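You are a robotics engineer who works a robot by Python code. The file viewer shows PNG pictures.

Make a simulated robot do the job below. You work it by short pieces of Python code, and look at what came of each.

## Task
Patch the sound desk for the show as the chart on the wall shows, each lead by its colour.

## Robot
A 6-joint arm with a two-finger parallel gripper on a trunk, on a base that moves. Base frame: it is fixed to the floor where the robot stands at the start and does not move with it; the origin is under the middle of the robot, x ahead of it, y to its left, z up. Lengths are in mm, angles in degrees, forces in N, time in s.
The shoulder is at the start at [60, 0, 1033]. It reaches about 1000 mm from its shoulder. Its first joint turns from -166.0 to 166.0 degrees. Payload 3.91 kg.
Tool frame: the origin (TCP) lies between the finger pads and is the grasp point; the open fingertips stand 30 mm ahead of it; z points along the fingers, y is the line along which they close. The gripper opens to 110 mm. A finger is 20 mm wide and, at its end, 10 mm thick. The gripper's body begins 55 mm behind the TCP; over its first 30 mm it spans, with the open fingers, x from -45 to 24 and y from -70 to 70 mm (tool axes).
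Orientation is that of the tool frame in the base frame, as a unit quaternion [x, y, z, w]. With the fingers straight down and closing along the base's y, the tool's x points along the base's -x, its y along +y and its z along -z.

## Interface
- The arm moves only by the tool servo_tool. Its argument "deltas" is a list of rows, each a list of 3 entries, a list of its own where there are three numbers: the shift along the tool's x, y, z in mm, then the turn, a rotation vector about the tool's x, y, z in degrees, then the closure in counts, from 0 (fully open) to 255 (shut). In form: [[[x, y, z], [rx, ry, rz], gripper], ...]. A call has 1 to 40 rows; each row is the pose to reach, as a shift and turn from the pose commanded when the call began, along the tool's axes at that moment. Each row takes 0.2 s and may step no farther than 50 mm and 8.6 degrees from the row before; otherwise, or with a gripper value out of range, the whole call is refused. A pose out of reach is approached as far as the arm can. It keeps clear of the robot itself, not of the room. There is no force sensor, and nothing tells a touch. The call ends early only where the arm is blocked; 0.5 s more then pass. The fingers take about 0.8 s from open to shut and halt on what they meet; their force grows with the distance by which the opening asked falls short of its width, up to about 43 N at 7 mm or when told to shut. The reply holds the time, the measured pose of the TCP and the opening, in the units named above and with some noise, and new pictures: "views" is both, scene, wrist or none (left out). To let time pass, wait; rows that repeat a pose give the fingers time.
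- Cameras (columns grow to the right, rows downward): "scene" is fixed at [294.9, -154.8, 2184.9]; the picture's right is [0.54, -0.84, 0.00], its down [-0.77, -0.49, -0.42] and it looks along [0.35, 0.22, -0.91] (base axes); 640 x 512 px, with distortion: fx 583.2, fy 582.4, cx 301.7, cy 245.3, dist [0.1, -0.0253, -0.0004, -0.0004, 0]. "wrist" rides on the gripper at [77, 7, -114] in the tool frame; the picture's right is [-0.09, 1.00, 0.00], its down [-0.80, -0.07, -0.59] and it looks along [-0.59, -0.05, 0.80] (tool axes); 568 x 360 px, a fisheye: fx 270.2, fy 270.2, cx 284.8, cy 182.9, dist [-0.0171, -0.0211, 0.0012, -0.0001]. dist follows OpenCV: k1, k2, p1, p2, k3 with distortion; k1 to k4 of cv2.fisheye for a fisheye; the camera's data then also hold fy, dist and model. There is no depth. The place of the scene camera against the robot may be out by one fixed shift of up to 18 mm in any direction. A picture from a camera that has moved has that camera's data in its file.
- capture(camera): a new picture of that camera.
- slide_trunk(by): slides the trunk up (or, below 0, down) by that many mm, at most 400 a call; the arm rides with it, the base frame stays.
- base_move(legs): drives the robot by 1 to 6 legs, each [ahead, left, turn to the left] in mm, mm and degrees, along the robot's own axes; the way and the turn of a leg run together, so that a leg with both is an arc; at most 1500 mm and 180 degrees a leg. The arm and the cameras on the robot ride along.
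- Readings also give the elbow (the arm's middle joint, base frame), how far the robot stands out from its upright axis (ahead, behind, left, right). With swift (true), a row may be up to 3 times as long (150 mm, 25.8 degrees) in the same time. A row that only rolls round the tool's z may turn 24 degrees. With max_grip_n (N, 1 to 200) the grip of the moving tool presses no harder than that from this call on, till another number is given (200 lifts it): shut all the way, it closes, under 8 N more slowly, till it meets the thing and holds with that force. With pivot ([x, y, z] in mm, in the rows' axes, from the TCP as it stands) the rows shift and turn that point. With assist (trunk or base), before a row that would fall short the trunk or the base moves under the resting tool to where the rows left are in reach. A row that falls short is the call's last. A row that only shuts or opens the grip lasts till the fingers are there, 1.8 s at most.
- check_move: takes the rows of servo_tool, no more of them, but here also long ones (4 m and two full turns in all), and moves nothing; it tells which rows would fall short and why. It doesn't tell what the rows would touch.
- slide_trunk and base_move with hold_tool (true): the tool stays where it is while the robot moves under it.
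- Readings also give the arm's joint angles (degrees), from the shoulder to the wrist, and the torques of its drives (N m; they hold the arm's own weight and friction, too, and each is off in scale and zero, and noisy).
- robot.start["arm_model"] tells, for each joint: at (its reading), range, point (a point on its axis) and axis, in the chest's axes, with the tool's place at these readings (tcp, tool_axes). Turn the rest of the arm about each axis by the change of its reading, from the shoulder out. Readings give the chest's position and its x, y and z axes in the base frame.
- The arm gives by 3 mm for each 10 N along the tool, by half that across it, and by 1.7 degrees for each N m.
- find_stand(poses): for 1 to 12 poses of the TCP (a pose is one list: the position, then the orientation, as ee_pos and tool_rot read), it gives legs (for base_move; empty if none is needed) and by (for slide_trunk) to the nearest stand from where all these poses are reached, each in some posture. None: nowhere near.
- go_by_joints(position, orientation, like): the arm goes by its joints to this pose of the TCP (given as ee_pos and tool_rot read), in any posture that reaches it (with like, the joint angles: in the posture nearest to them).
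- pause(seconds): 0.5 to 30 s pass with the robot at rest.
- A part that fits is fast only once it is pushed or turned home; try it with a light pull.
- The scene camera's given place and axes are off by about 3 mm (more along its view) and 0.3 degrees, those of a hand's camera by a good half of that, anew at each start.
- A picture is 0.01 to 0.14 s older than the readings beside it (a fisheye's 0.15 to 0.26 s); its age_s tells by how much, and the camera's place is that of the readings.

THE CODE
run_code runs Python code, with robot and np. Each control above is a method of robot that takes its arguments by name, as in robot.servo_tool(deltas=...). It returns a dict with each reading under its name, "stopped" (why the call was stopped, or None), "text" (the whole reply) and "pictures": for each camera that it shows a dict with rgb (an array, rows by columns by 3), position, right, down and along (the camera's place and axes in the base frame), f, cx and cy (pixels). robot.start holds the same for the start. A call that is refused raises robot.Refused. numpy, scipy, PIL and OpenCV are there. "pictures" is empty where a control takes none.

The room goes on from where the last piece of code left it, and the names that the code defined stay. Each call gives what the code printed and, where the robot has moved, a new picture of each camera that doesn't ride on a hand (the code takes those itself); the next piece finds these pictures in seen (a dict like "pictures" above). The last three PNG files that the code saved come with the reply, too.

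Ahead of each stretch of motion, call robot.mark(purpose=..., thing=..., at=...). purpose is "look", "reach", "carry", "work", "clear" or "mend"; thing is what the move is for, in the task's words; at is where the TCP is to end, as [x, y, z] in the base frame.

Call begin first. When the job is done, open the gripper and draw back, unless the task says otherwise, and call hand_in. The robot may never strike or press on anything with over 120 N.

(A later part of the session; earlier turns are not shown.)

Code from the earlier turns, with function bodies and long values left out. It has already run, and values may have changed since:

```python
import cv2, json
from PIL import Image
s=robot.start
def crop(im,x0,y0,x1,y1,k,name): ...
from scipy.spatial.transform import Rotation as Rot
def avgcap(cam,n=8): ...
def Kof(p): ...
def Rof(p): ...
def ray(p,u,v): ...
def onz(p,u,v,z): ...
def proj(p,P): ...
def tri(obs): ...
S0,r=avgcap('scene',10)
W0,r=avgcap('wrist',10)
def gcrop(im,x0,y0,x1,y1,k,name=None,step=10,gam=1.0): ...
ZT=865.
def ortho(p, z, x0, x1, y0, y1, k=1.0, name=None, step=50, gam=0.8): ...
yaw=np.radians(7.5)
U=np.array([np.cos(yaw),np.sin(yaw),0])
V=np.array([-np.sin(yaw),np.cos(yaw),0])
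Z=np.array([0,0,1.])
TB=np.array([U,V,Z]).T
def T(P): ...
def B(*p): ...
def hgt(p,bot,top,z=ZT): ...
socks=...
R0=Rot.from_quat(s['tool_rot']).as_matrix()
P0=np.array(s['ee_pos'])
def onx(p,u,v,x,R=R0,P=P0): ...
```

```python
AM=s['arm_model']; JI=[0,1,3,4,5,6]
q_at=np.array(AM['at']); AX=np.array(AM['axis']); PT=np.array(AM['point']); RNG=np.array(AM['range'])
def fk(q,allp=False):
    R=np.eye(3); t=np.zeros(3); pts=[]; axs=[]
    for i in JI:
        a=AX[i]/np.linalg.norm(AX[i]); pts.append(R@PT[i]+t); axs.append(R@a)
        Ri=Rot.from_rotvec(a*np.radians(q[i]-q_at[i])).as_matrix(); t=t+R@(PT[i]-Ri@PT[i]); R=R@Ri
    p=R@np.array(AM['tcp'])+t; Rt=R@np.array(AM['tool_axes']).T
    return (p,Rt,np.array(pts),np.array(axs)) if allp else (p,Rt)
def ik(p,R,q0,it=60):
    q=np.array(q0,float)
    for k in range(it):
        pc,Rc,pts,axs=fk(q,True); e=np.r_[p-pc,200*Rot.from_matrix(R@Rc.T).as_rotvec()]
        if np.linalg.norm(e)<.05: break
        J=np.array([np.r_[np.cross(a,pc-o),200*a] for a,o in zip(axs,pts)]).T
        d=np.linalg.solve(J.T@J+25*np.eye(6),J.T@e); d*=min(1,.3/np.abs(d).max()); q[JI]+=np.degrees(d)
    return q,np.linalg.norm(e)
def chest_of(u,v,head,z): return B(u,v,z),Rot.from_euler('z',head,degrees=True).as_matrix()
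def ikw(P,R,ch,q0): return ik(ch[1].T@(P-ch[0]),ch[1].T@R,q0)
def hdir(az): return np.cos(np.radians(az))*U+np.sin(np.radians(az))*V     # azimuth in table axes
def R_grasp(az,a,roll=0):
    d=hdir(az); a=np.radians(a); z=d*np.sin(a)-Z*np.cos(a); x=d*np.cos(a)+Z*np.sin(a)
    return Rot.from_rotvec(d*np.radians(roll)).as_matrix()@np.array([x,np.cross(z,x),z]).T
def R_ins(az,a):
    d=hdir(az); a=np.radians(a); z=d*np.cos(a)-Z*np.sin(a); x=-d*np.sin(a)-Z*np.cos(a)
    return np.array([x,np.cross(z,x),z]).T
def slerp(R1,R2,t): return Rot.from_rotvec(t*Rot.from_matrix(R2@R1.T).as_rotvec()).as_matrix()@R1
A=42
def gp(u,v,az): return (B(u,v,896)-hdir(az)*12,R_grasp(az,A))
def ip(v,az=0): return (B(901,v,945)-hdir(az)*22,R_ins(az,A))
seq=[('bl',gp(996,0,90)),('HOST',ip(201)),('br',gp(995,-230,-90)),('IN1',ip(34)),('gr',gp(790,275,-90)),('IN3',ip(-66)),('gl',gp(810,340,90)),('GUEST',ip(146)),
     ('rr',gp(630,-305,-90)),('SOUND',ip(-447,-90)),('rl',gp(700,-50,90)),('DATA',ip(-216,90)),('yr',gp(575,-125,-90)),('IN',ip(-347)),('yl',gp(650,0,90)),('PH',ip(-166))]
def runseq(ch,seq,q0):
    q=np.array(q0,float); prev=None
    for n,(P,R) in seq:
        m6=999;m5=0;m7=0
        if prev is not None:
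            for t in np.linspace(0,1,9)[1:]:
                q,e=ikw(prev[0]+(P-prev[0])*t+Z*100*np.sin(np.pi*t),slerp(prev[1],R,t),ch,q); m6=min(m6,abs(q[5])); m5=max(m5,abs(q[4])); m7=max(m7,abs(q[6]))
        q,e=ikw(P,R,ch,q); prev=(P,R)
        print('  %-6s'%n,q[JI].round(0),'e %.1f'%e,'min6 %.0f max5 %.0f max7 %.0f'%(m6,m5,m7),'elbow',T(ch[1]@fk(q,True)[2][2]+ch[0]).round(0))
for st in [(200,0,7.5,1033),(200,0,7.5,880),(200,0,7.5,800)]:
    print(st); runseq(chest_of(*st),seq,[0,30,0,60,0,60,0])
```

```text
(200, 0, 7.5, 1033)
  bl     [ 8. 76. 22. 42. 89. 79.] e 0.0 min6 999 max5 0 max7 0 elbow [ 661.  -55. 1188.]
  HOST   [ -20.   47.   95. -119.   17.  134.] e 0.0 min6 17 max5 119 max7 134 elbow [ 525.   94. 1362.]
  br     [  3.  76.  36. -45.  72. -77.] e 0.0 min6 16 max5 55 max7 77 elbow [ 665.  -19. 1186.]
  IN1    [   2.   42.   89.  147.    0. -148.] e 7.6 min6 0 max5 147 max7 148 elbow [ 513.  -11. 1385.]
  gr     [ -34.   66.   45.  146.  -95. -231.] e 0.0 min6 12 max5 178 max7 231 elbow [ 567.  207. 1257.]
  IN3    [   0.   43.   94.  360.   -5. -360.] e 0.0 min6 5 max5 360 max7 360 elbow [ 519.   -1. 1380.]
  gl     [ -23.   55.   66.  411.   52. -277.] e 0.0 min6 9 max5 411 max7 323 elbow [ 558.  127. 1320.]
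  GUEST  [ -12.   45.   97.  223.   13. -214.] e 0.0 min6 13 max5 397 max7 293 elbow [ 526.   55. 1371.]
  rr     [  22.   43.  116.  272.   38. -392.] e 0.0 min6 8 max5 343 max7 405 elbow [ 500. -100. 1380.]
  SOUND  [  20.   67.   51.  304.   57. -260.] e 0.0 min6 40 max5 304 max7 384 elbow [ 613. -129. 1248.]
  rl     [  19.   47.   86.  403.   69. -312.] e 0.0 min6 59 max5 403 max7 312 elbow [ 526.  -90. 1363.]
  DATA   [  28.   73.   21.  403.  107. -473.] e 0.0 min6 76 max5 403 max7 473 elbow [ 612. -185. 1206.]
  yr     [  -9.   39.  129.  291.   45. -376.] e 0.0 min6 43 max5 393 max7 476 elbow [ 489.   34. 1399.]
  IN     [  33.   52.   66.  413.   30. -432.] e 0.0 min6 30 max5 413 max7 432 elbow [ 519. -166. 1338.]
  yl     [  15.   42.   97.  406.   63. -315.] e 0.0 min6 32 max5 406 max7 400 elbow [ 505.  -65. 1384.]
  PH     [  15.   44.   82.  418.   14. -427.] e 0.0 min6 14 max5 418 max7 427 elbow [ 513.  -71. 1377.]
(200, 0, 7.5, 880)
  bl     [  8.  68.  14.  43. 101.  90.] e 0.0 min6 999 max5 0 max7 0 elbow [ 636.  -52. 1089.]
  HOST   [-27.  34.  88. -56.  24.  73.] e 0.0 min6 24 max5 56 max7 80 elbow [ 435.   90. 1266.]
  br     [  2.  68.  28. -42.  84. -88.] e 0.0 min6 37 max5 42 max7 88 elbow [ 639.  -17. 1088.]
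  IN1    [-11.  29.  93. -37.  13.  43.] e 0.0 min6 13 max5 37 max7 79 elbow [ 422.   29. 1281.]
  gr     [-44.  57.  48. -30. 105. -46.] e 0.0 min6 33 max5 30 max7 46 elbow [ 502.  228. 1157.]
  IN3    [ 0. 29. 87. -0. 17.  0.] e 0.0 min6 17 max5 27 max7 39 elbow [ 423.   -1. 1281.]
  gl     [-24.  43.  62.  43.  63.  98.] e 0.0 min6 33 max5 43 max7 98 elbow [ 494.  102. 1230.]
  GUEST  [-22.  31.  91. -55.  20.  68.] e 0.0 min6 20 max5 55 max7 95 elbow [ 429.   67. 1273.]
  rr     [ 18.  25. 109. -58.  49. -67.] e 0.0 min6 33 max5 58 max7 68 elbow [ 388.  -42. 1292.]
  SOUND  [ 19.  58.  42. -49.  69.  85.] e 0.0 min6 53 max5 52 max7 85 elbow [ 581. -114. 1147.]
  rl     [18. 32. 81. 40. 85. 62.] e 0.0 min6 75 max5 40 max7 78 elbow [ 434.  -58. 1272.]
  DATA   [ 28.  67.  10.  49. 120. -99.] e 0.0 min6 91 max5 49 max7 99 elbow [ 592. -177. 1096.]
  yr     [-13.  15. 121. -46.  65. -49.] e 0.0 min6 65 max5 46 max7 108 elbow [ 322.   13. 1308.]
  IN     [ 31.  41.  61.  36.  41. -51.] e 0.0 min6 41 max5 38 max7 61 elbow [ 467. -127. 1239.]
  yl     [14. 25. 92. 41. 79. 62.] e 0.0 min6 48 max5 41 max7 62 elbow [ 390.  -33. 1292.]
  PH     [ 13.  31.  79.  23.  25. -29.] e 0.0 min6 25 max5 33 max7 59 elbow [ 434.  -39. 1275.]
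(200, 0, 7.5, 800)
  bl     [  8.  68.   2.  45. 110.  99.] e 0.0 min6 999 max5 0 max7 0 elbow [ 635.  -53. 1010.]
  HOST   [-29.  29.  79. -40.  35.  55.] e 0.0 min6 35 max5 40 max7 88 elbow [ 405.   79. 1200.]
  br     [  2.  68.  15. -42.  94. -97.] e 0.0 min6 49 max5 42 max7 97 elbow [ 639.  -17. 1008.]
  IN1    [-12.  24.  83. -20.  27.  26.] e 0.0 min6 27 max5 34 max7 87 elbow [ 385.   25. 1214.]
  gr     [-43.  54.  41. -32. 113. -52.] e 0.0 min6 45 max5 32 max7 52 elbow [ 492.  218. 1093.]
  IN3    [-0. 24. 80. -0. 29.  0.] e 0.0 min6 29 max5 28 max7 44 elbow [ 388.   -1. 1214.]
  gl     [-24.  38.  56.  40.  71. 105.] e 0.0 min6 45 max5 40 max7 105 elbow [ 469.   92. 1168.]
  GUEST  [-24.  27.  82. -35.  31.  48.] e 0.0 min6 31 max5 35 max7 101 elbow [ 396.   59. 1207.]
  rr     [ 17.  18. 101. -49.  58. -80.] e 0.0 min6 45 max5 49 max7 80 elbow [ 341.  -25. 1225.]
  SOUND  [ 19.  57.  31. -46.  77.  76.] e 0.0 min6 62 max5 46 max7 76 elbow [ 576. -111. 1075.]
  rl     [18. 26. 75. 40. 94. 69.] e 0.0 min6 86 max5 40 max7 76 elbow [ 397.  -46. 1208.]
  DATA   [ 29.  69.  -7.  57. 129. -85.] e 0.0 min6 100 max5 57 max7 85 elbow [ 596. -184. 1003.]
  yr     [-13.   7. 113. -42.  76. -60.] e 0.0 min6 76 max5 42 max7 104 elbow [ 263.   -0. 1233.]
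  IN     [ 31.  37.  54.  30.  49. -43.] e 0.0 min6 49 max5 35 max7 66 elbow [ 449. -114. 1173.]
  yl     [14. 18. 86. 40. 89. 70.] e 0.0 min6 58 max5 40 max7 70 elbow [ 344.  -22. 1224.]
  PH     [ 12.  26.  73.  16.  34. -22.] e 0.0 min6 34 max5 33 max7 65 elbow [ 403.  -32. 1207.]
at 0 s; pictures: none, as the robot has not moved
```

```python
A=40
seq=[('bl',gp(996,0,90)),('HOST',ip(201,0)),('br',gp(995,-230,-90)),('IN1',ip(34,-15)),
     ('rr',gp(630,-305,-90)),('SOUND',ip(-447,-90)),('rl',gp(700,-70,110)),('DATA',ip(-216,-90)),
     ('gr',gp(790,275,-90)),('IN3',ip(-66,-20)),('gl',gp(810,340,90)),('GUEST',ip(146,0)),
     ('yr',gp(575,-125,-90)),('IN',ip(-347,0)),('yl',gp(650,0,100)),('PH',ip(-166,10))]
for st in [(228,-30,0,930),(228,-30,0,890)]:
    print(st); runseq(chest_of(*st),seq,[0,30,0,60,0,60,0])
LOG=[]; PICS={}
class St: pass
st=St()
def upd(r,sync=False):
    st.r=r; st.P=np.array(r['ee_pos'],float); st.R=Rot.from_quat(r['tool_rot']).as_matrix(); st.q=np.array(r['joint angles']); st.tau=np.array(r['joint torques']); st.w=r['grip_width']
    st.ch=(np.array(r['chest position']),np.array(r['chest axes']).T)
    if sync: st.Pc=st.P.copy(); st.Rc=st.R.copy()
    LOG.append(dict(t=r['t'],P=st.P,R=st.R,Pc=st.Pc.copy(),Rc=st.Rc.copy(),q=st.q,tau=st.tau,w=st.w))
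def show():
    print('t',st.r['t'],'TCP(table)',T(st.P),'meas-cmd',T(st.P-st.Pc),'rot',T(Rot.from_matrix(st.R@st.Rc.T).as_rotvec(degrees=True)),'w',st.w,'stopped',st.r['stopped'])
    print('   q',st.q[JI],'tau',st.tau[JI],'chest',T(st.ch[0]))
upd(s,True); st.g=0
def G(w): return int(round(np.clip(255*(1-w/110.),0,255)))
def path(wps,v=42,w=7.5,blend=.5,ramp=2.0,vend=None):
    # wps: list of (P,R,grip count or None); rounded corners, eased ends -> list of absolute poses
    Ps=[st.Pc]+[np.array(a[0],float) for a in wps]; Rs=[st.Rc]+[a[1] for a in wps]; gs=[st.g]
    for a in wps: gs.append(gs[-1] if len(a)<3 or a[2] is None else a[2])
    vs=[a[3] if len(a)>3 else v for a in wps]
    L=np.array([max(np.linalg.norm(Ps[i+1]-Ps[i])/vs[i],np.degrees(Rot.from_matrix(Rs[i+1]@Rs[i].T).magnitude())/w,1e-3) for i in range(len(wps))]); C=np.r_[0,np.cumsum(L)]
    def lin(x):
        i=min(max(np.searchsorted(C,x)-1,0),len(L)-1); t=(x-C[i])/L[i]
        return Ps[i]+(Ps[i+1]-Ps[i])*t,slerp(Rs[i],Rs[i+1],t),gs[i]+(gs[i+1]-gs[i])*t
    def at(x):
        for i in range(1,len(L)):
            b=blend*min(L[i-1],L[i],6)
            if abs(x-C[i])<b:
                t=(x-C[i]+b)/(2*b); a0=lin(C[i]-b); a1=lin(C[i]+b)
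                return (1-t)**2*a0[0]+2*t*(1-t)*Ps[i]+t*t*a1[0],slerp(slerp(a0[1],Rs[i],t),slerp(Rs[i],a1[1],t),t),lin(x)[2]
        return lin(x)
    tot=C[-1]; n=max(1,int(np.ceil(tot+min(ramp,tot)))); rp=max(min(ramp,n/2),1e-6)
    tt=np.linspace(0,n,n*50+1); sp=np.minimum(1,np.minimum(tt,n-tt)/rp); x=np.r_[0,np.cumsum((sp[1:]+sp[:-1])/2)]; x*=tot/x[-1]
    return [at(x[50*k]) for k in range(1,n+1)]
def rows_of(poses):
    return [[(st.Rc.T@(P-st.Pc)).round(3).tolist(),Rot.from_matrix(st.Rc.T@R).as_rotvec(degrees=True).round(3).tolist(),int(round(g))] for P,R,g in poses]
def sim(poses,every=3):
    q=st.q.copy(); out=[]
    for i,(P,R,g) in enumerate(poses):
        q,e=ikw(P,R,st.ch,q)
        if i%every==0 or i==len(poses)-1: print('  ',i,T(P).round(0),q[JI].round(0),'e%.1f'%e)
def run(poses,**kw):
    for k in range(0,len(poses),40):
        part=poses[k:k+40]; r=robot.servo_tool(deltas=rows_of(part),**kw)
        st.Pc,st.Rc,st.g=part[-1][0].copy(),part[-1][1].copy(),int(round(part[-1][2])); upd(r)
        if r['stopped']: print('STOPPED',r['text']); break
    show(); return r
def snap(name,n=6):
    p,_=avgcap('wrist',n); p['P']=st.P.copy(); p['R']=st.R.copy(); p['Pc']=st.Pc.copy(); p['Rc']=st.Rc.copy(); p['w']=st.w; PICS[name]=p; return p
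```

```text
(228, -30, 0, 930)
  bl     [-3. 63. 31. 40. 90. 84.] e 0.0 min6 999 max5 0 max7 0 elbow [ 648.  -67. 1169.]
  HOST   [-37.  37.  95. -84.  22. 104.] e 0.0 min6 22 max5 84 max7 104 elbow [ 476.   68. 1305.]
  br     [ -8.  64.  43. -41.  77. -79.] e 0.0 min6 28 max5 41 max7 79 elbow [ 652.  -38. 1164.]
  IN1    [-22.  33. 102. -92.  22. 112.] e 0.0 min6 22 max5 92 max7 112 elbow [ 471.   10. 1319.]
  rr     [  8.  26. 118. -63.  44. -55.] e 0.0 min6 25 max5 63 max7 59 elbow [ 426.  -76. 1339.]
  SOUND  [ 10.  55.  59. -56.  62.  99.] e 0.0 min6 48 max5 57 max7 99 elbow [ 596. -135. 1219.]
  rl     [ 6. 37. 83. 33. 86. 47.] e 0.0 min6 66 max5 41 max7 87 elbow [ 498.  -89. 1305.]
  DATA   [-11.  50.  69. -52.  75. 115.] e 0.0 min6 75 max5 52 max7 115 elbow [ 582.  -19. 1247.]
  gr     [-55.  59.  50. -26. 101. 319.] e 0.0 min6 83 max5 49 max7 319 elbow [ 522.  214. 1193.]
  IN3    [-11.  32. 104. -99.  18. 475.] e 0.0 min6 18 max5 99 max7 475 elbow [ 470.  -29. 1323.]
  gl     [-36.  45.  66.  43.  56. 458.] e 0.0 min6 31 max5 46 max7 458 elbow [ 522.   91. 1270.]
  GUEST  [-30.  34.  99. -94.  17. 469.] e 0.0 min6 17 max5 94 max7 469 elbow [ 473.   38. 1314.]
  yr     [-28.  19. 127. -44.  60. 322.] e 0.0 min6 24 max5 45 max7 410 elbow [ 373.   -7. 1353.]
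  IN     [ 23.  39.  72.  47.  32. 297.] e 0.0 min6 32 max5 47 max7 314 elbow [ 485. -155. 1297.]
  yl     [  0.  28.  97.  40.  74. 414.] e 0.0 min6 37 max5 40 max7 414 elbow [ 441.  -60. 1334.]
  PH     [  7.  31.  84.  49.  25. 297.] e 0.0 min6 25 max5 49 max7 411 elbow [ 464.  -85. 1323.]
(228, -30, 0, 890)
  bl     [-3. 61. 28. 40. 93. 87.] e 0.0 min6 999 max5 0 max7 0 elbow [ 640.  -66. 1140.]
  HOST   [-39.  33.  92. -70.  25.  90.] e 0.0 min6 25 max5 70 max7 90 elbow [ 455.   63. 1276.]
  br     [ -8.  62.  40. -41.  81. -82.] e 0.0 min6 34 max5 41 max7 82 elbow [ 644.  -38. 1136.]
  IN1    [-25.  29.  99. -76.  25.  97.] e 0.0 min6 25 max5 76 max7 97 elbow [ 446.   10. 1290.]
  rr     [  6.  21. 115. -56.  49. -64.] e 0.0 min6 30 max5 56 max7 64 elbow [ 393.  -65. 1309.]
  SOUND  [ 10.  53.  56. -54.  65.  94.] e 0.0 min6 52 max5 54 max7 94 elbow [ 586. -131. 1190.]
  rl     [ 6. 33. 81. 32. 91. 50.] e 0.0 min6 70 max5 40 max7 83 elbow [ 476.  -84. 1277.]
  DATA   [-11.  47.  66. -51.  78. 111.] e 0.0 min6 78 max5 51 max7 111 elbow [ 568.  -19. 1219.]
  gr     [-55.  57.  48. -27. 105. 317.] e 0.0 min6 87 max5 48 max7 317 elbow [ 515.  207. 1165.]
  IN3    [-13.  28. 101. -79.  20. 456.] e 0.0 min6 20 max5 79 max7 456 elbow [ 445.  -23. 1293.]
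  gl     [-37.  42.  64.  41.  59. 462.] e 0.0 min6 36 max5 41 max7 462 elbow [ 507.   83. 1243.]
  GUEST  [-33.  31.  96. -74.  20. 450.] e 0.0 min6 20 max5 74 max7 460 elbow [ 449.   37. 1285.]
  yr     [-28.  13. 124. -41.  66. 316.] e 0.0 min6 30 max5 41 max7 401 elbow [ 332.  -22. 1320.]
  IN     [ 23.  36.  71.  42.  35. 303.] e 0.0 min6 35 max5 42 max7 309 elbow [ 470. -145. 1268.]
  yl     [  0.  23.  95.  39.  79. 419.] e 0.0 min6 42 max5 39 max7 419 elbow [ 411.  -55. 1305.]
  PH     [  6.  28.  83.  42.  28. 306.] e 0.0 min6 28 max5 42 max7 414 elbow [ 442.  -77. 1293.]
at 0 s; pictures: none, as the robot has not moved
```

```python
robot.mark(purpose='reach',thing='blue lead, left plug',at=B(996,-12,897).round().tolist())
r=robot.base_move(legs=[[230,0,0]]); upd(r,True); show(); print(r['text'])
r=robot.slide_trunk(by=-125); upd(r,True); show()
Rg=R_grasp(90,38)
Rm=slerp(st.R,Rg,.5)
ps=path([(B(640,150,1130),Rm,G(70)),(B(850,-110,1120),Rg,G(45))])
sim(ps)
```

```text
t 1.8 TCP(table) [ 360.    283.64 1215.2 ] meas-cmd [0. 0. 0.] rot [0. 0. 0.] w 109.9 stopped None
   q [-96.3   1.5  87.7   0.   90.9  96.2] tau [ 0.14 -7.31 -7.98 -1.11  0.16 -0.02] chest [ 228.07  -28.21 1032.  ]
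t: 1.8
ee_pos: [319.9, 328.2, 1215.2]
tool_rot: [0.0, 1.0, -0.001, 0.001]
grip_width: 109.9
joint angles: [-96.3, 1.5, 0.0, 87.7, 0.0, 90.9, 96.2]
joint torques: [0.14, -7.31, -0.3, -7.98, -1.11, 0.16, -0.02]
elbow: [296.5, -39.5, 1462.4]
trunk travel left (down, up): [-448.0, 92.0]
robot x, y, heading: [230.2, 0.4, 0.0]
stands out: [280.0, 280.0, 398.0, 280.0]
chest position: [229.8, 1.8, 1032.0]
chest axes: [[1.0, 0.0, 0.0012], [0.0, 1.0, -0.0006], [-0.0012, 0.0006, 1.0]]
t 3.9 TCP(table) [ 360.77  283.33 1089.8 ] meas-cmd [0. 0. 0.] rot [0. 0. 0.] w 109.9 stopped None
   q [-96.3   1.4  87.6   0.   91.   96.3] tau [-0.2  -7.06 -7.75 -1.    0.12 -0.05] chest [229.59 -28.91 908.  ]
   0 [ 370.  279. 1091.] [-95.   1.  88.   0.  91.  96.] e0.0
   3 [ 469.  232. 1105.] [-71.  -1.  86.   7.  91.  87.] e0.0
   6 [ 576.  178. 1120.] [-46.   4.  79.  15.  93.  78.] e0.0
   9 [ 669.  106. 1127.] [-25.  12.  70.  23.  98.  75.] e0.0
   12 [ 749.   16. 1125.] [ -9.  21.  60.  30. 103.  76.] e0.0
   15 [ 825.  -79. 1121.] [  4.  33.  45.  37. 108.  83.] e0.0
   17 [ 850. -110. 1120.] [  7.  37.  38.  39. 110.  88.] e0.0
at 4 s; pictures: scene
```

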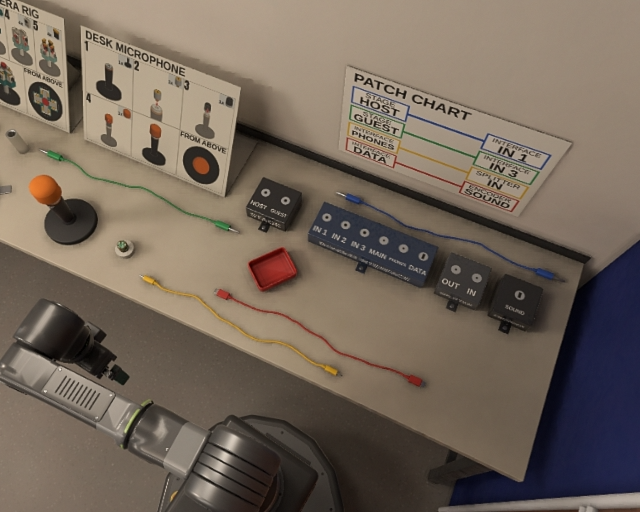

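```python
snap('w1')
ps=path([(B(640,150,1095),Rm,G(70)),(B(860,-110,1075),Rg,G(45))])
run(ps)
p=snap('b1'); print('cam in tool',st.R.T@(p['position']-st.P), st.R.T@Rof(p))
gcrop(p['rgb'],0,0,568,360,2.5 if 0 else 2,'a.png',20,.8)
```

```text
t 8.5 TCP(table) [ 860.64 -111.29 1074.5 ] meas-cmd [ 0.64 -1.29 -0.5 ] rot [-0.05  0.08 -0.01] w 44.9 stopped None
   q [  6.8  39.   42.6  38.1 105.4  83.9] tau [ -0.46 -23.37  -7.76  -0.16   0.18  -0.04] chest [230.3  -30.42 908.4 ]
cam in tool [  78.37    7.39 -113.9 ] [[-0.09 -0.8  -0.59]
 [ 1.   -0.07 -0.05]
 [ 0.   -0.6   0.8 ]]
at 9 s; pictures: scene, a.png
```

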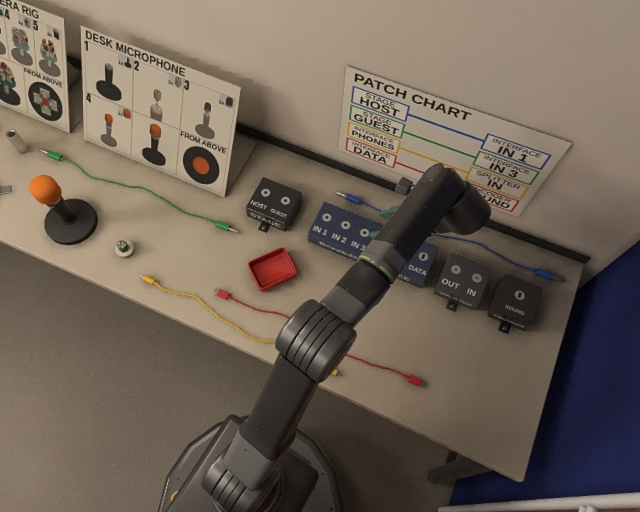

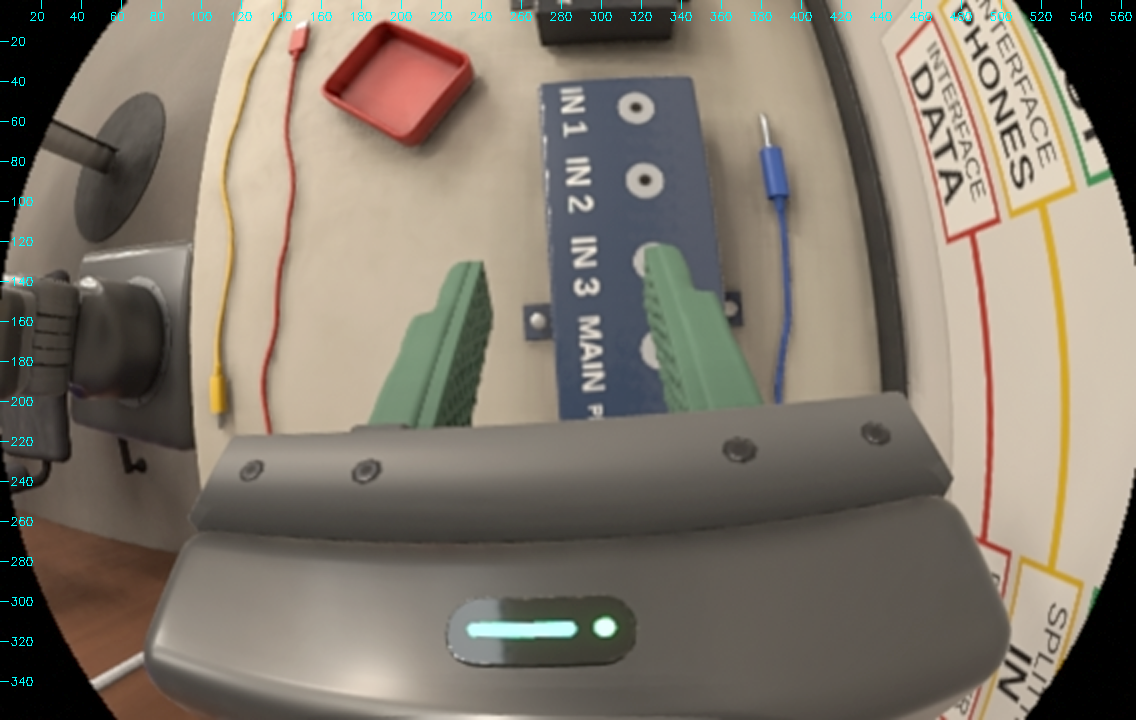

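```python
for n in ('w1','b1'):
    p=PICS[n]; print(n,p['R'].T@(p['position']-p['P']),Rot.from_matrix(p['R'].T@Rof(p)).as_rotvec(degrees=True), p['Rc'].T@(p['position']-p['Pc']))
print(Rot.from_matrix(R0.T@Rof(W0)).as_rotvec(degrees=True))
p=PICS['b1']
def ptri(n,obs):
    X,e=tri(obs); print(n,T(X),e); return X
ptri('IN1',[(S0,*socks['IN1']),(p,317.8,53.3)]); ptri('IN2',[(S0,*socks['IN2']),(p,322.2,89.5)])
ptri('box rl',[(S0,324,201.3),(p,345.3,38)]); ptri('box fl',[(S0,307.7,233.2),(p,269.5,42)])
ptri('bl tip',[(S0,335.5,192),(p,381,56.5)])
ptri('chart red box right-bottom',[(S0,393.7,167.7),(p,473.5,120)])
ptri('chart red box left-bottom',[(S0,346.3,149.5),(p,448.5,26)])
ptri('screw',[(S0,360.5,267.3),(p,268.5,159.8)])
print('disc',T(onz(p,57,80,10)))
S1,_=avgcap('scene',8)
gcrop(S1['rgb'],350,140,520,280,7,'a.png',10,.55)
gcrop(p['rgb'],250,0,460,220,5,'b.png',10,.8)
```

```text
w1 [  77.77    6.07 -115.07] [-27.65 -30.06  91.45] [  77.77    6.07 -115.07]
b1 [  78.37    7.39 -113.9 ] [-27.66 -30.28  91.48] [  77.13    8.22 -114.23]
[-27.74 -30.19  91.46]
IN1 [899.21  34.93 921.69] [array([-0.56, -1.73]), array([-2.14,  2.82])]
IN2 [899.6  -13.27 920.11] [array([-0.99, -1.76]), array([-1.89,  3.7 ])]
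box rl [935.45  56.6  923.18] [array([-0.19, -1.57]), array([-2.22,  1.95])]
box fl [842.41  59.67 915.34] [array([-0.82, -1.91]), array([-2. ,  3.3])]
bl tip [987.99  46.37 893.34] [array([ 0.  , -1.43]), array([-2.08,  1.36])]
chart red box right-bottom [1031.99  -72.64 1014.08] [array([-1.36,  0.6 ]), array([2.81, 2.37])]
chart red box left-bottom [1055.61   52.39  982.45] [array([-0.02,  0.01]), array([0.08, 0.02])]
screw [830.21 -85.2  868.92] [array([-1.99, -1.15]), array([0.02, 4.32])]
disc [-843.11  798.37   10.  ]
at 9 s; pictures: a.png, b.png
```

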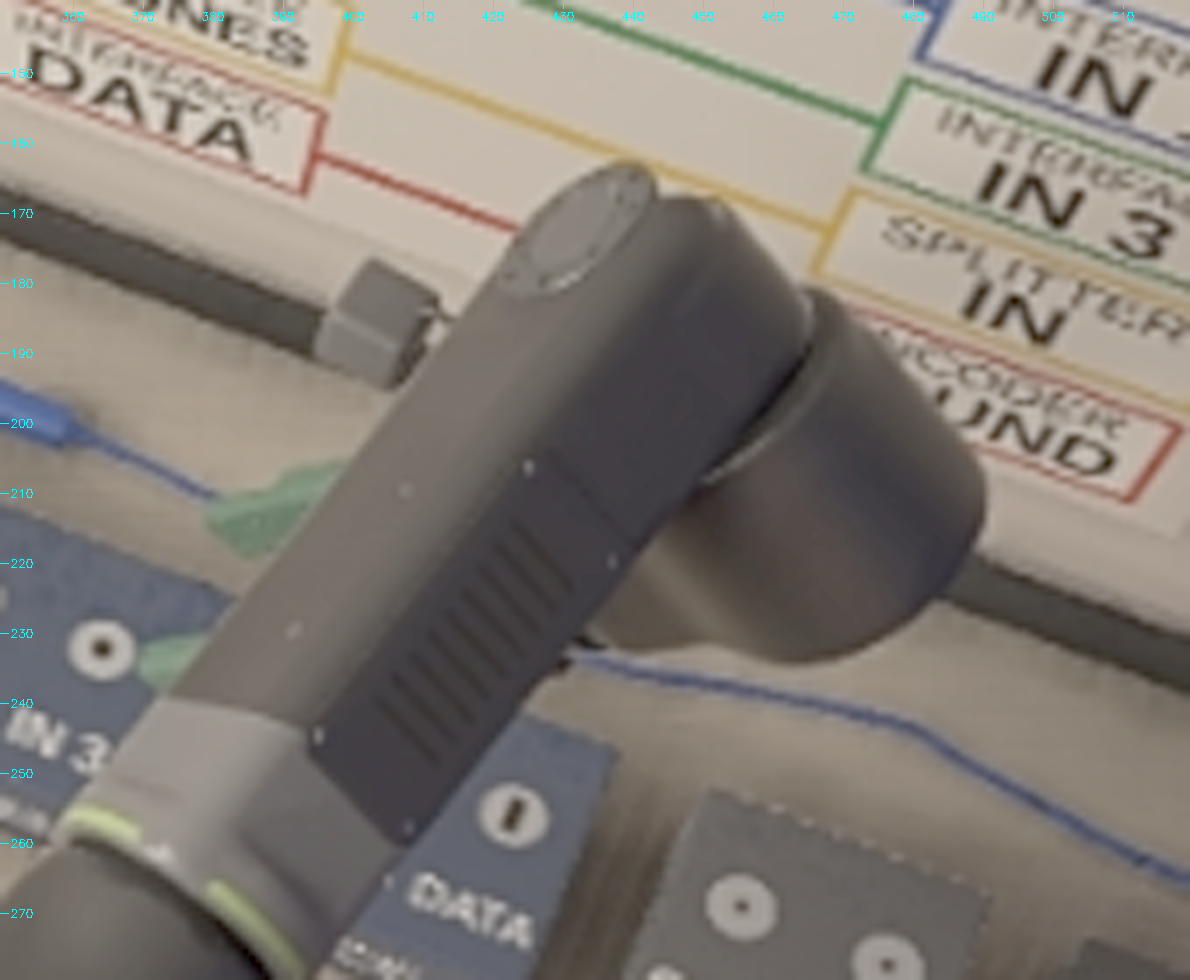

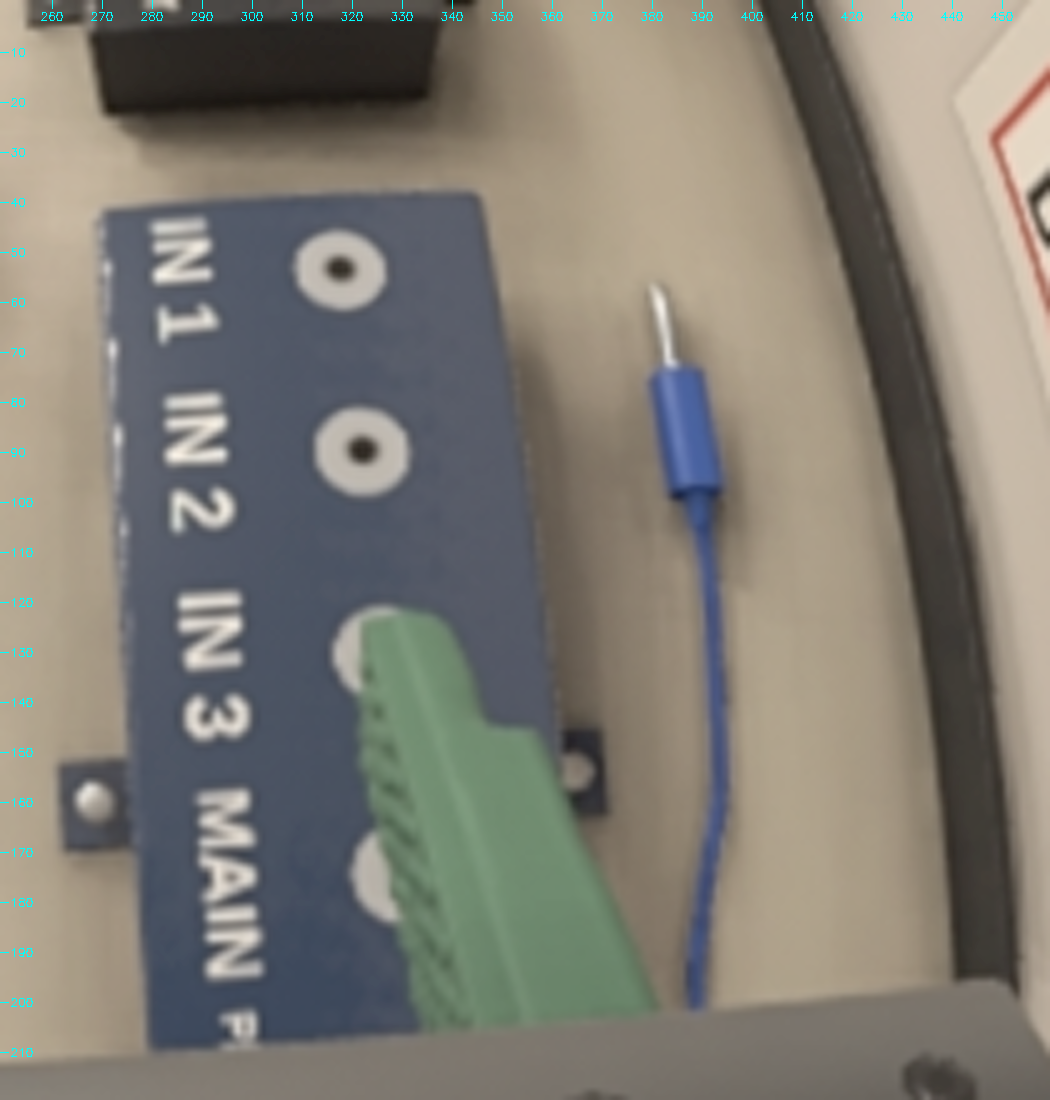

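```python
run(path([(B(940,-60,1000),Rg,G(40))]))
p=snap('b2'); print(p['R'].T@(p['position']-p['P']),Rot.from_matrix(p['R'].T@Rof(p)).as_rotvec(degrees=True), p['Rc'].T@(p['position']-p['Pc']))
gcrop(p['rgb'],0,0,568,360,2,'a.png',20,.8)
gcrop(p['rgb'],190,0,500,220,5,'b.png',10,.8)
gcrop(PICS['b1']['rgb'],400,0,568,220,5,'c.png',10,.8)
```

```text
t 10.1 TCP(table) [939.65 -59.66 998.  ] meas-cmd [-0.35  0.34 -2.  ] rot [0.14 0.2  0.12] w 40.5 stopped None
   q [ 0.9 50.2 35.2 38.1 98.9 86.1] tau [  0.15 -27.43  -7.75  -0.05   0.14  -0.1 ] chest [230.72 -30.27 908.4 ]
[  78.36    5.64 -114.84] [-27.67 -30.22  91.4 ] [  77.12    5.79 -113.23]
at 10 s; pictures: scene, a.png, b.png, c.png
```

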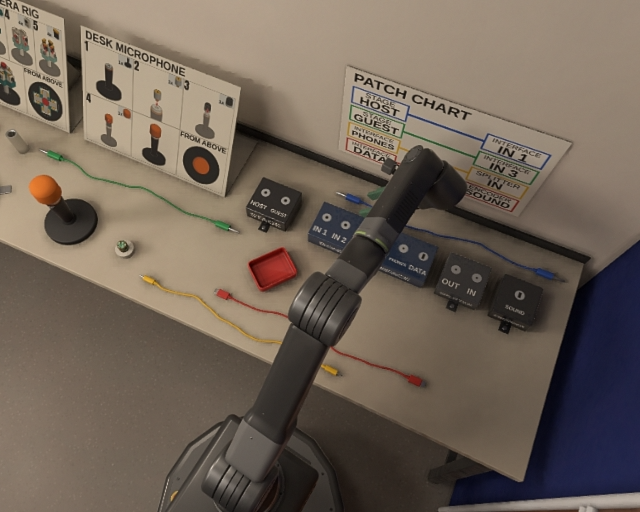

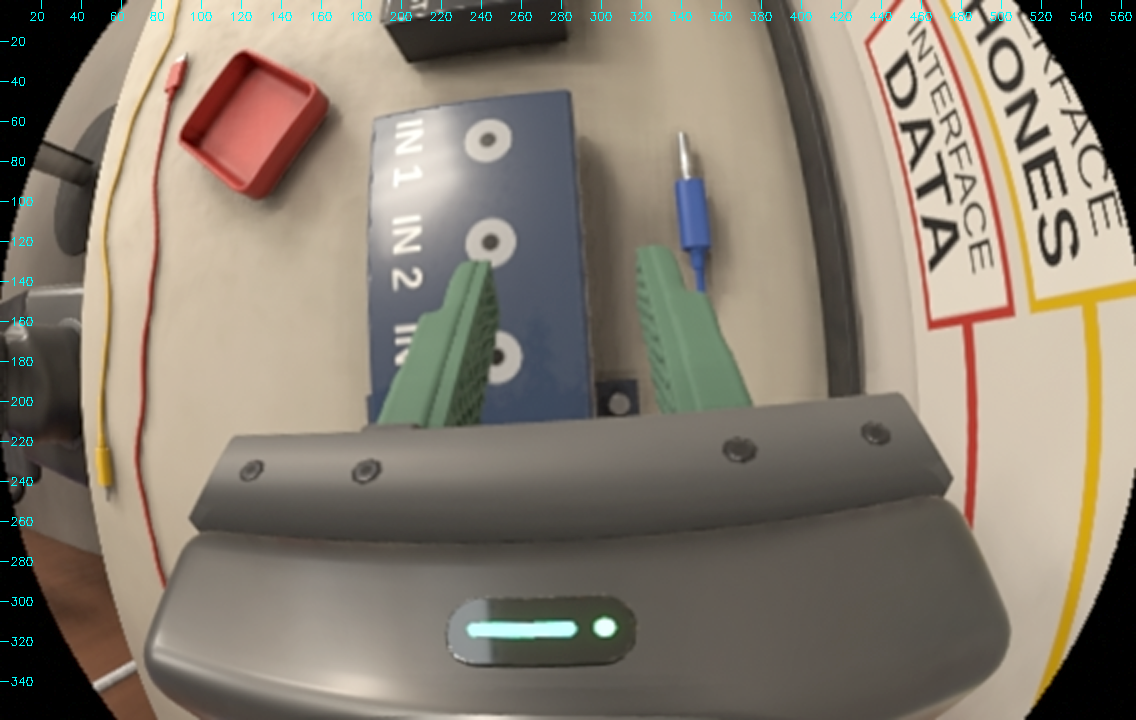

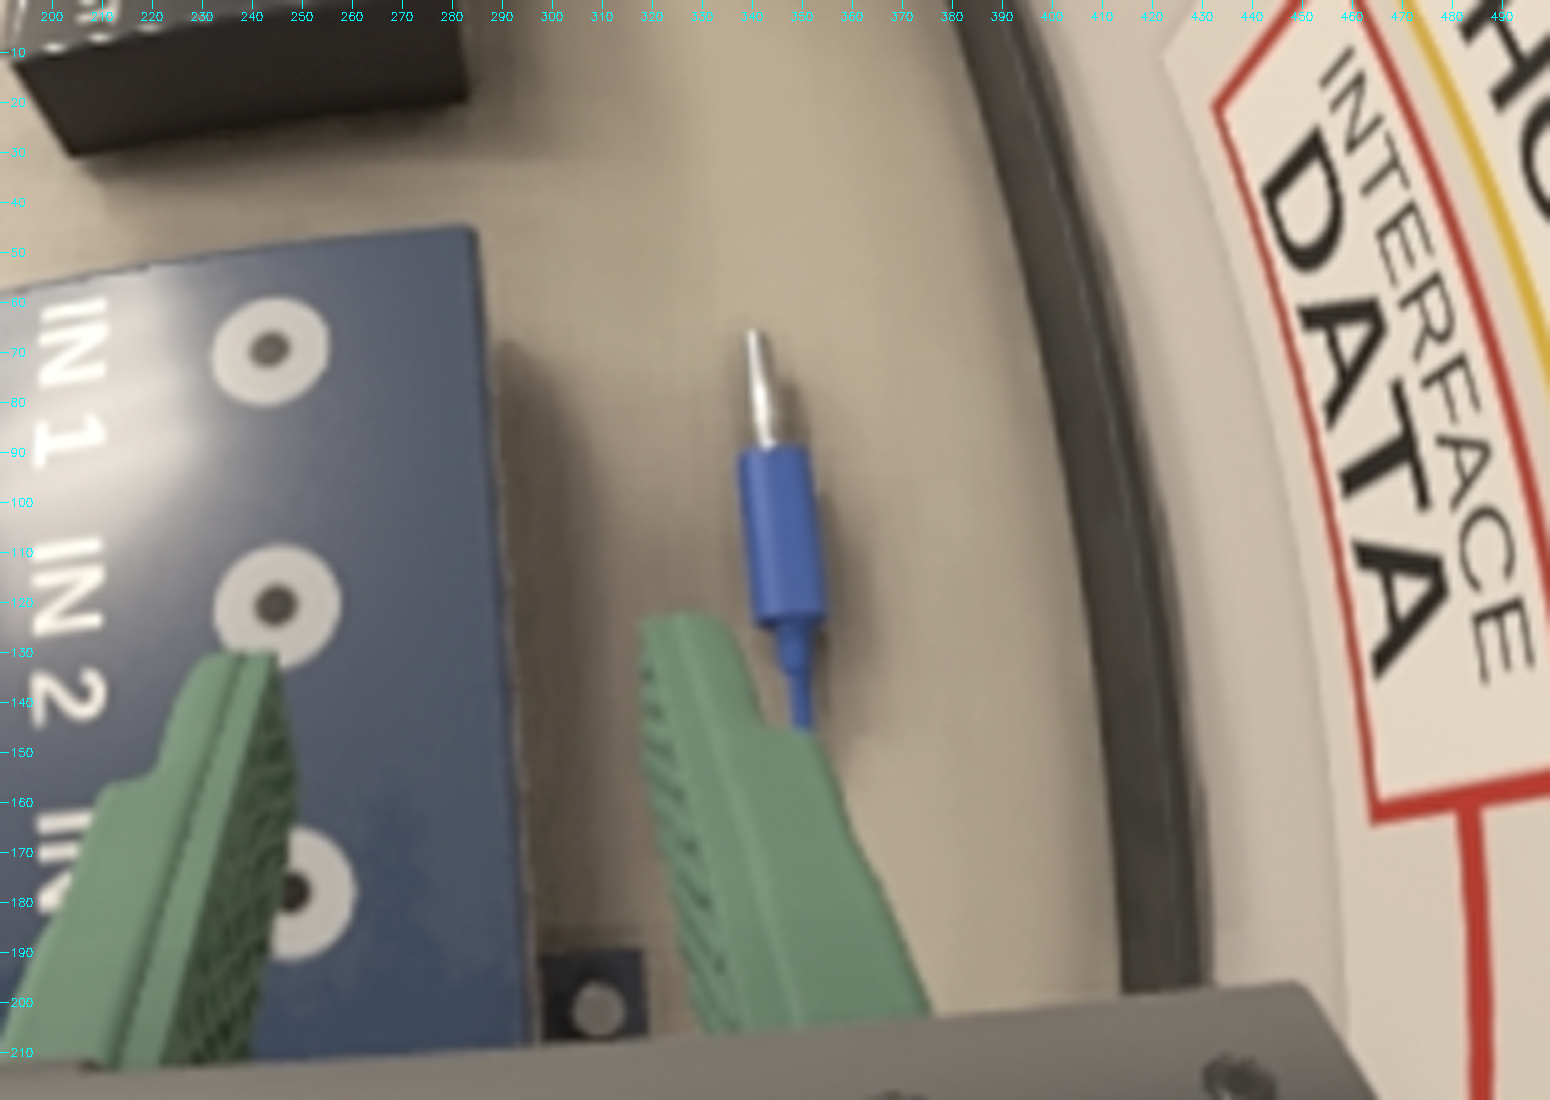

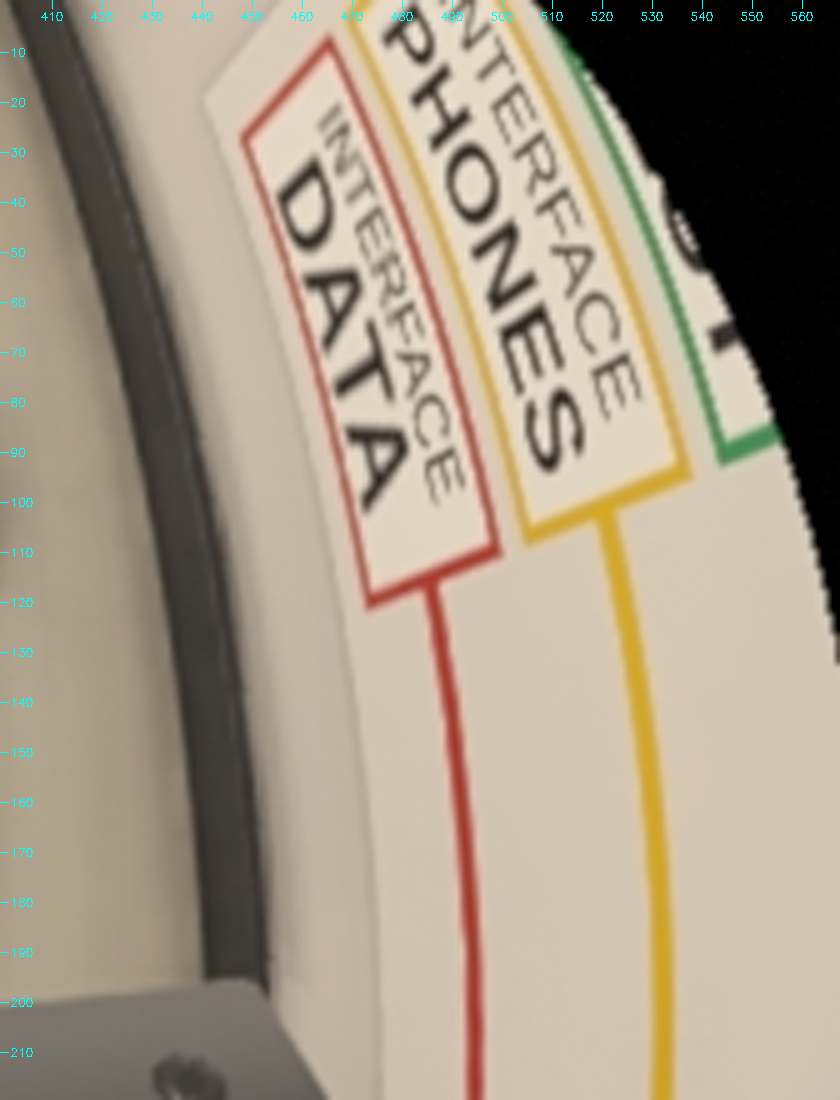

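```python
b1,b2=PICS['b1'],PICS['b2']
M={}
M['IN1']=[(b1,317.6,53.2),(b2,243.3,69.3)]
M['IN2']=[(b1,322.0,89.5),(b2,244.6,120.5)]
M['box rl']=[(b1,345.3,38),(b2,284.3,44.5)]
M['box fl']=[(b1,269.5,42),(b2,185.5,58)]
M['tip']=[(b1,380.8,56.3),(b2,340,65)]
M['bfront']=[(b1,385,73),(b2,344,89.5)]
M['brear']=[(b1,388.8,98),(b2,347.6,123)]
M['chart rb']=[(b1,473,121.5),(b2,463.7,164.5)]
M['chart lb']=[(b1,447.5,27),(b2,431.8,20.5)]
M['chart rt']=[(b1,500,110.3),(b2,506.5,157)]
M['stage br']=[(b1,335.5,19),(b2,283,19.5)]
M['stage bf']=[(b1,270.7,22),(b2,204,31)]
M['screw']=[(b1,364.8,153.5),(b2,309,201.5)]
XX={n:ptri(n,o) for n,o in M.items()}
for n,uv in (('upstand foot',(414,198)),('foot2',(396,60)),):
    print(n,[T(onz(b2,*uv,z)) for z in (860,865,870)])
```

```text
IN1 [902.73  42.63 915.02] [array([-0.03, -0.04]), array([-0.01,  0.04])]
IN2 [902.57  -6.8  914.99] [array([-0.03, -0.04]), array([0.  , 0.05])]
box rl [941.38  66.54 912.16] [array([-0.03, -0.09]), array([-0.01,  0.11])]
box fl [845.18  64.51 916.62] [array([-0.08, -0.55]), array([0.11, 0.68])]
tip [997.58  58.1  876.75] [array([-0.08, -0.23]), array([0.05, 0.31])]
bfront [997.13  28.51 880.98] [array([0.07, 0.23]), array([-0.16, -0.31])]
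brear [997.94  -6.2  875.52] [array([-0.13, -0.18]), array([0.12, 0.25])]
chart rb [1071.46  -59.03  959.99] [array([0.04, 0.04]), array([-0.1 , -0.03])]
chart lb [1074.16   69.81  956.61] [array([ 0.02, -0.12]), array([-0.09,  0.16])]
chart rt [1070.88  -58.91 1013.01] [array([-0.16,  0.04]), array([ 0.23, -0.02])]
stage br [941.5  125.72 874.47] [array([-0.02,  0.01]), array([-0.03, -0.03])]
stage bf [845.11 129.85 869.47] [array([0.  , 0.28]), array([-0.05, -0.36])]
screw [953.5  -80.89 878.5 ] [array([-0.12, -0.11]), array([0.12, 0.17])]
upstand foot [array([1069.55,  -86.72,  860.  ]), array([1067.32,  -86.4 ,  865.  ]), array([1065.08,  -86.08,  870.  ])]
foot2 [array([1070.64,   74.57,  860.  ]), array([1068.38,   71.98,  865.  ]), array([1066.13,   69.38,  870.  ])]
at 10 s; pictures: none, as the robot has not moved
```

```python
from scipy.optimize import least_squares
from scipy.ndimage import map_coordinates
def feat(p,kind):
    key='f_'+kind
    if key not in p:
        im=p['rgb'].astype(np.float32); r,g,b=im[...,0],im[...,1],im[...,2]; sm=r+g+b+30
        p[key]={'blue':(b-r)/sm*300,'green':(g-r)/sm*600,'red':(r-g)/sm*300,'yellow':(r+g-2*b)/sm*200,'lum':(r+g+b)/3,'dark':-(r+g+b)/3}[kind]
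    return p[key]
def edge(p,kind,uv,nrm,half=3.0,minc=12):
    # inside (high) -> outside (low) along nrm; sub-pixel offset of the half level
    t=np.arange(-half,half+.01,.1); f=feat(p,kind); out=np.full(len(uv),np.nan)
    for i,(a,n) in enumerate(zip(uv,nrm)):
        xy=a[None]+t[:,None]*n[None]
        if xy[:,0].min()<1 or xy[:,1].min()<1 or xy[:,0].max()>f.shape[1]-2 or xy[:,1].max()>f.shape[0]-2: continue
        y=map_coordinates(f,[xy[:,1],xy[:,0]],order=1); g=-(y[10:]-y[:-10]); tt=t[5:-5]; k=np.argmax(g)
        if g[k]<minc*.5 or k==0 or k==len(g)-1: continue
        wv=np.clip(g-.5*g[k],0,None); lo=k; hi=k
        while lo>0 and wv[lo-1]>0: lo-=1
        while hi<len(g)-1 and wv[hi+1]>0: hi+=1
        out[i]=(wv[lo:hi+1]*tt[lo:hi+1]).sum()/wv[lo:hi+1].sum()
    return out
def occl(p,uv,col=None):
    # green fingers and the hand's body hide things
    if 'occ' not in p:
        im=p['rgb'].astype(np.float32); m=((im[...,1]-im[...,0]>6)&(im[...,1]-im[...,2]>6)).astype(np.uint8)
        yy,xx=np.mgrid[:360,:568]; m[yy>216-(xx-115)*.062-2]=1
        p['occ']=cv2.dilate(m,np.ones((5,5),np.uint8))
    i=np.clip(np.round(uv).astype(int),0,[567,359]); return p['occ'][i[:,1],i[:,0]]>0
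def unit(a): a=np.array(a,float); return a/np.linalg.norm(a,axis=-1,keepdims=True)
def cyl_pts(o,F,d,r,L,ends=True,ns=14):
    # F: centre of the front face, d: toward the tip. contour points, and points just outside
    w=o-F; e1=w-d*(w@d); D=np.linalg.norm(e1); e1/=D; e2=np.cross(d,e1); c=r/D; sn=np.sqrt(1-c*c); A_=[];O=[]
    for sg in (1,-1):
        n=c*e1+sg*sn*e2
        for t in np.linspace(.08,.92,ns): A_.append(F-d*L*t+r*n); O.append(n)
    if ends:
        for E,dd in ((F,d),(F-d*L,-d)):
            side=1 if (o-E)@dd<0 else -1
            for ph in np.radians([-55,-47,-40,40,47,55]): A_.append(E+r*(side*np.cos(ph)*e1+np.sin(ph)*e2)); O.append(dd)
    return np.array(A_),np.array(O)
def circ_pts(o,C,r,n=48):
    a=np.arange(n)*2*np.pi/n; N=np.stack([np.cos(a),np.sin(a),0*a],1); return C+r*N,N
def normals(p,A_,O,tang=None):
    uv=proj(p,A_); n=unit(proj(p,A_+O*.05)-uv)
    if tang is not None:
        t=unit(proj(p,A_+tang*.05)-uv); m=np.stack([-t[:,1],t[:,0]],1); n=m*np.sign((m*n).sum(1))[:,None]
    return uv,n
def edgefit(views,model,x0,kind,prior=None,halves=(4,3,2.5),useocc=True,minc=12):
    x=np.array(x0,float)
    for h in halves:
        D=[]
        for p in views:
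            m=model(x,np.array(p['position'])); uv,n=normals(p,*m); e=edge(p,kind,uv,n,h,minc); ok=~np.isnan(e)
            if useocc: ok&=~occl(p,uv)
            if 'mask' in p: ok&=p['mask'](uv)
            D.append((ok,uv+np.nan_to_num(e)[:,None]*n,n))
        def res(x):
            r=[((proj(p,model(x,np.array(p['position']))[0])-t)*n).sum(1)[ok] for p,(ok,t,n) in zip(views,D)]
            return np.concatenate(r+([prior(x)] if prior else []))
        so=least_squares(res,x,loss='soft_l1',f_scale=.15,diff_step=None,x_scale=1.); x=so.x
    rr=res(x); k=0; info=[]
    for ok,_,_ in D: info.append((int(ok.sum()),round(float(np.median(np.abs(rr[k:k+ok.sum()]))),2) if ok.sum() else None)); k+=ok.sum()
    return x,info,D
def ring_model(x,o):
    A_,N=circ_pts(o,B(x[:3]),x[3]); return A_,N,np.cross(Z,N)
def adir(az,el): return hdir(az)*np.cos(np.radians(el))+Z*np.sin(np.radians(el))
def plug_model(x,o): return cyl_pts(o,B(x[:3]),adir(x[3],x[4]),x[5],x[6])
for n,v in (('IN1',42.6),('IN2',-7)):
    print(n,edgefit([b1,b2],ring_model,[902.7,v,915,12],'lum')[:2])
xb,info,_=edgefit([b1,b2],plug_model,[997,28.5,877.5,90,0,7.5,35],'blue',prior=lambda x:[x[4]*1.]); print(xb,info)
```

```text
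IN1 (array([902.79,  42.61, 914.39,  11.  ]), [(48, 0.11), (48, 0.07)])
IN2 (array([902.58,  -6.87, 914.26,  11.  ]), [(48, 0.05), (38, 0.06)])
[998.27  28.48 875.33  89.6   -0.02   7.59  34.64] [(40, 0.08), (40, 0.07)]
at 10 s; pictures: none, as the robot has not moved
```

```python
def grasp_pose(F,az,a,back,drop,roll=0):
    # F: front face centre (base); lowest finger corner 'back' mm behind it and 'drop' mm under the axis
    d=hdir(az); R=R_grasp(az,a,roll); n=Rot.from_rotvec(d*np.radians(roll)).apply(Z)
    C1=F-d*back-n*drop; return C1+10*R[:,0]-30*R[:,2],R
Pg,Rg=grasp_pose(B(xb[:3]),xb[3],33,23,6,-2)
print(T(Pg))
run(path([(Pg+B(-3,-8,45),Rg,G(32))]))
b3=snap('b3'); p=b3; print(p['R'].T@(p['position']-p['P']),Rot.from_matrix(p['R'].T@Rof(p)).as_rotvec(degrees=True), p['Rc'].T@(p['position']-p['Pc']))
gcrop(p['rgb'],0,0,568,360,2,'a.png',20,.8)
gcrop(p['rgb'],200,30,360,200,6,'b.png',10,.8)
for vs in ([b1,b2],[b2,b3],[b1,b3],[b1,b2,b3]):
    for n,v in (('IN1',42.6),('IN2',-7)): print(n,edgefit(vs,ring_model,[902.7,v,914.3,11],'lum')[:2])
    print(edgefit(vs,plug_model,xb,'blue',prior=lambda x:[x[4]*1.])[:2])
```

```text
[997.2   -2.47 899.93]
t 12.3 TCP(table) [993.57 -11.69 943.8 ] meas-cmd [-0.63 -1.22 -1.13] rot [ 0.2  -0.14 -0.21] w 31.7 stopped None
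   q [-5.  57.1 30.  33.2 91.6 88.8] tau [  0.01 -28.78  -8.4   -0.21   0.25  -0.03] chest [232.61 -29.72 907.2 ]
[  78.48    5.88 -113.66] [-27.57 -30.39  91.59] [  76.46    4.9  -113.68]
IN1 (array([902.79,  42.61, 914.39,  11.  ]), [(48, 0.11), (48, 0.07)])
IN2 (array([902.58,  -6.87, 914.26,  11.  ]), [(48, 0.05), (38, 0.06)])
(array([998.28,  28.48, 875.33,  89.6 ,  -0.02,   7.59,  34.64]), [(40, 0.08), (40, 0.07)])
IN1 (array([902.54,  43.7 , 910.93,  11.11]), [(48, 0.54), (48, 0.17)])
IN2 (array([902.17,  -6.58, 910.53,  11.21]), [(37, 0.62), (48, 0.14)])
(array([999.15,  29.13, 870.88,  89.79,   0.01,   7.6 ,  36.63]), [(36, 0.15), (40, 0.12)])
IN1 (array([903.25,  43.25, 912.09,  11.06]), [(48, 0.22), (48, 0.1)])
IN2 (array([903.15,  -6.63, 912.28,  11.07]), [(48, 0.34), (48, 0.11)])
(array([999.07,  28.6 , 873.43,  89.89,  -0.05,   7.51,  36.  ]), [(40, 0.23), (40, 0.09)])
IN1 (array([902.99,  43.47, 912.01,  11.07]), [(48, 0.16), (48, 0.48), (48, 0.32)])
IN2 (array([902.78,  -6.41, 912.19,  11.02]), [(48, 0.19), (39, 0.48), (48, 0.44)])
(array([999.02,  29.09, 872.73,  89.91,   0.07,   7.56,  34.58]), [(40, 0.16), (40, 0.34), (34, 0.17)])
at 12 s; pictures: scene, a.png, b.png
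```

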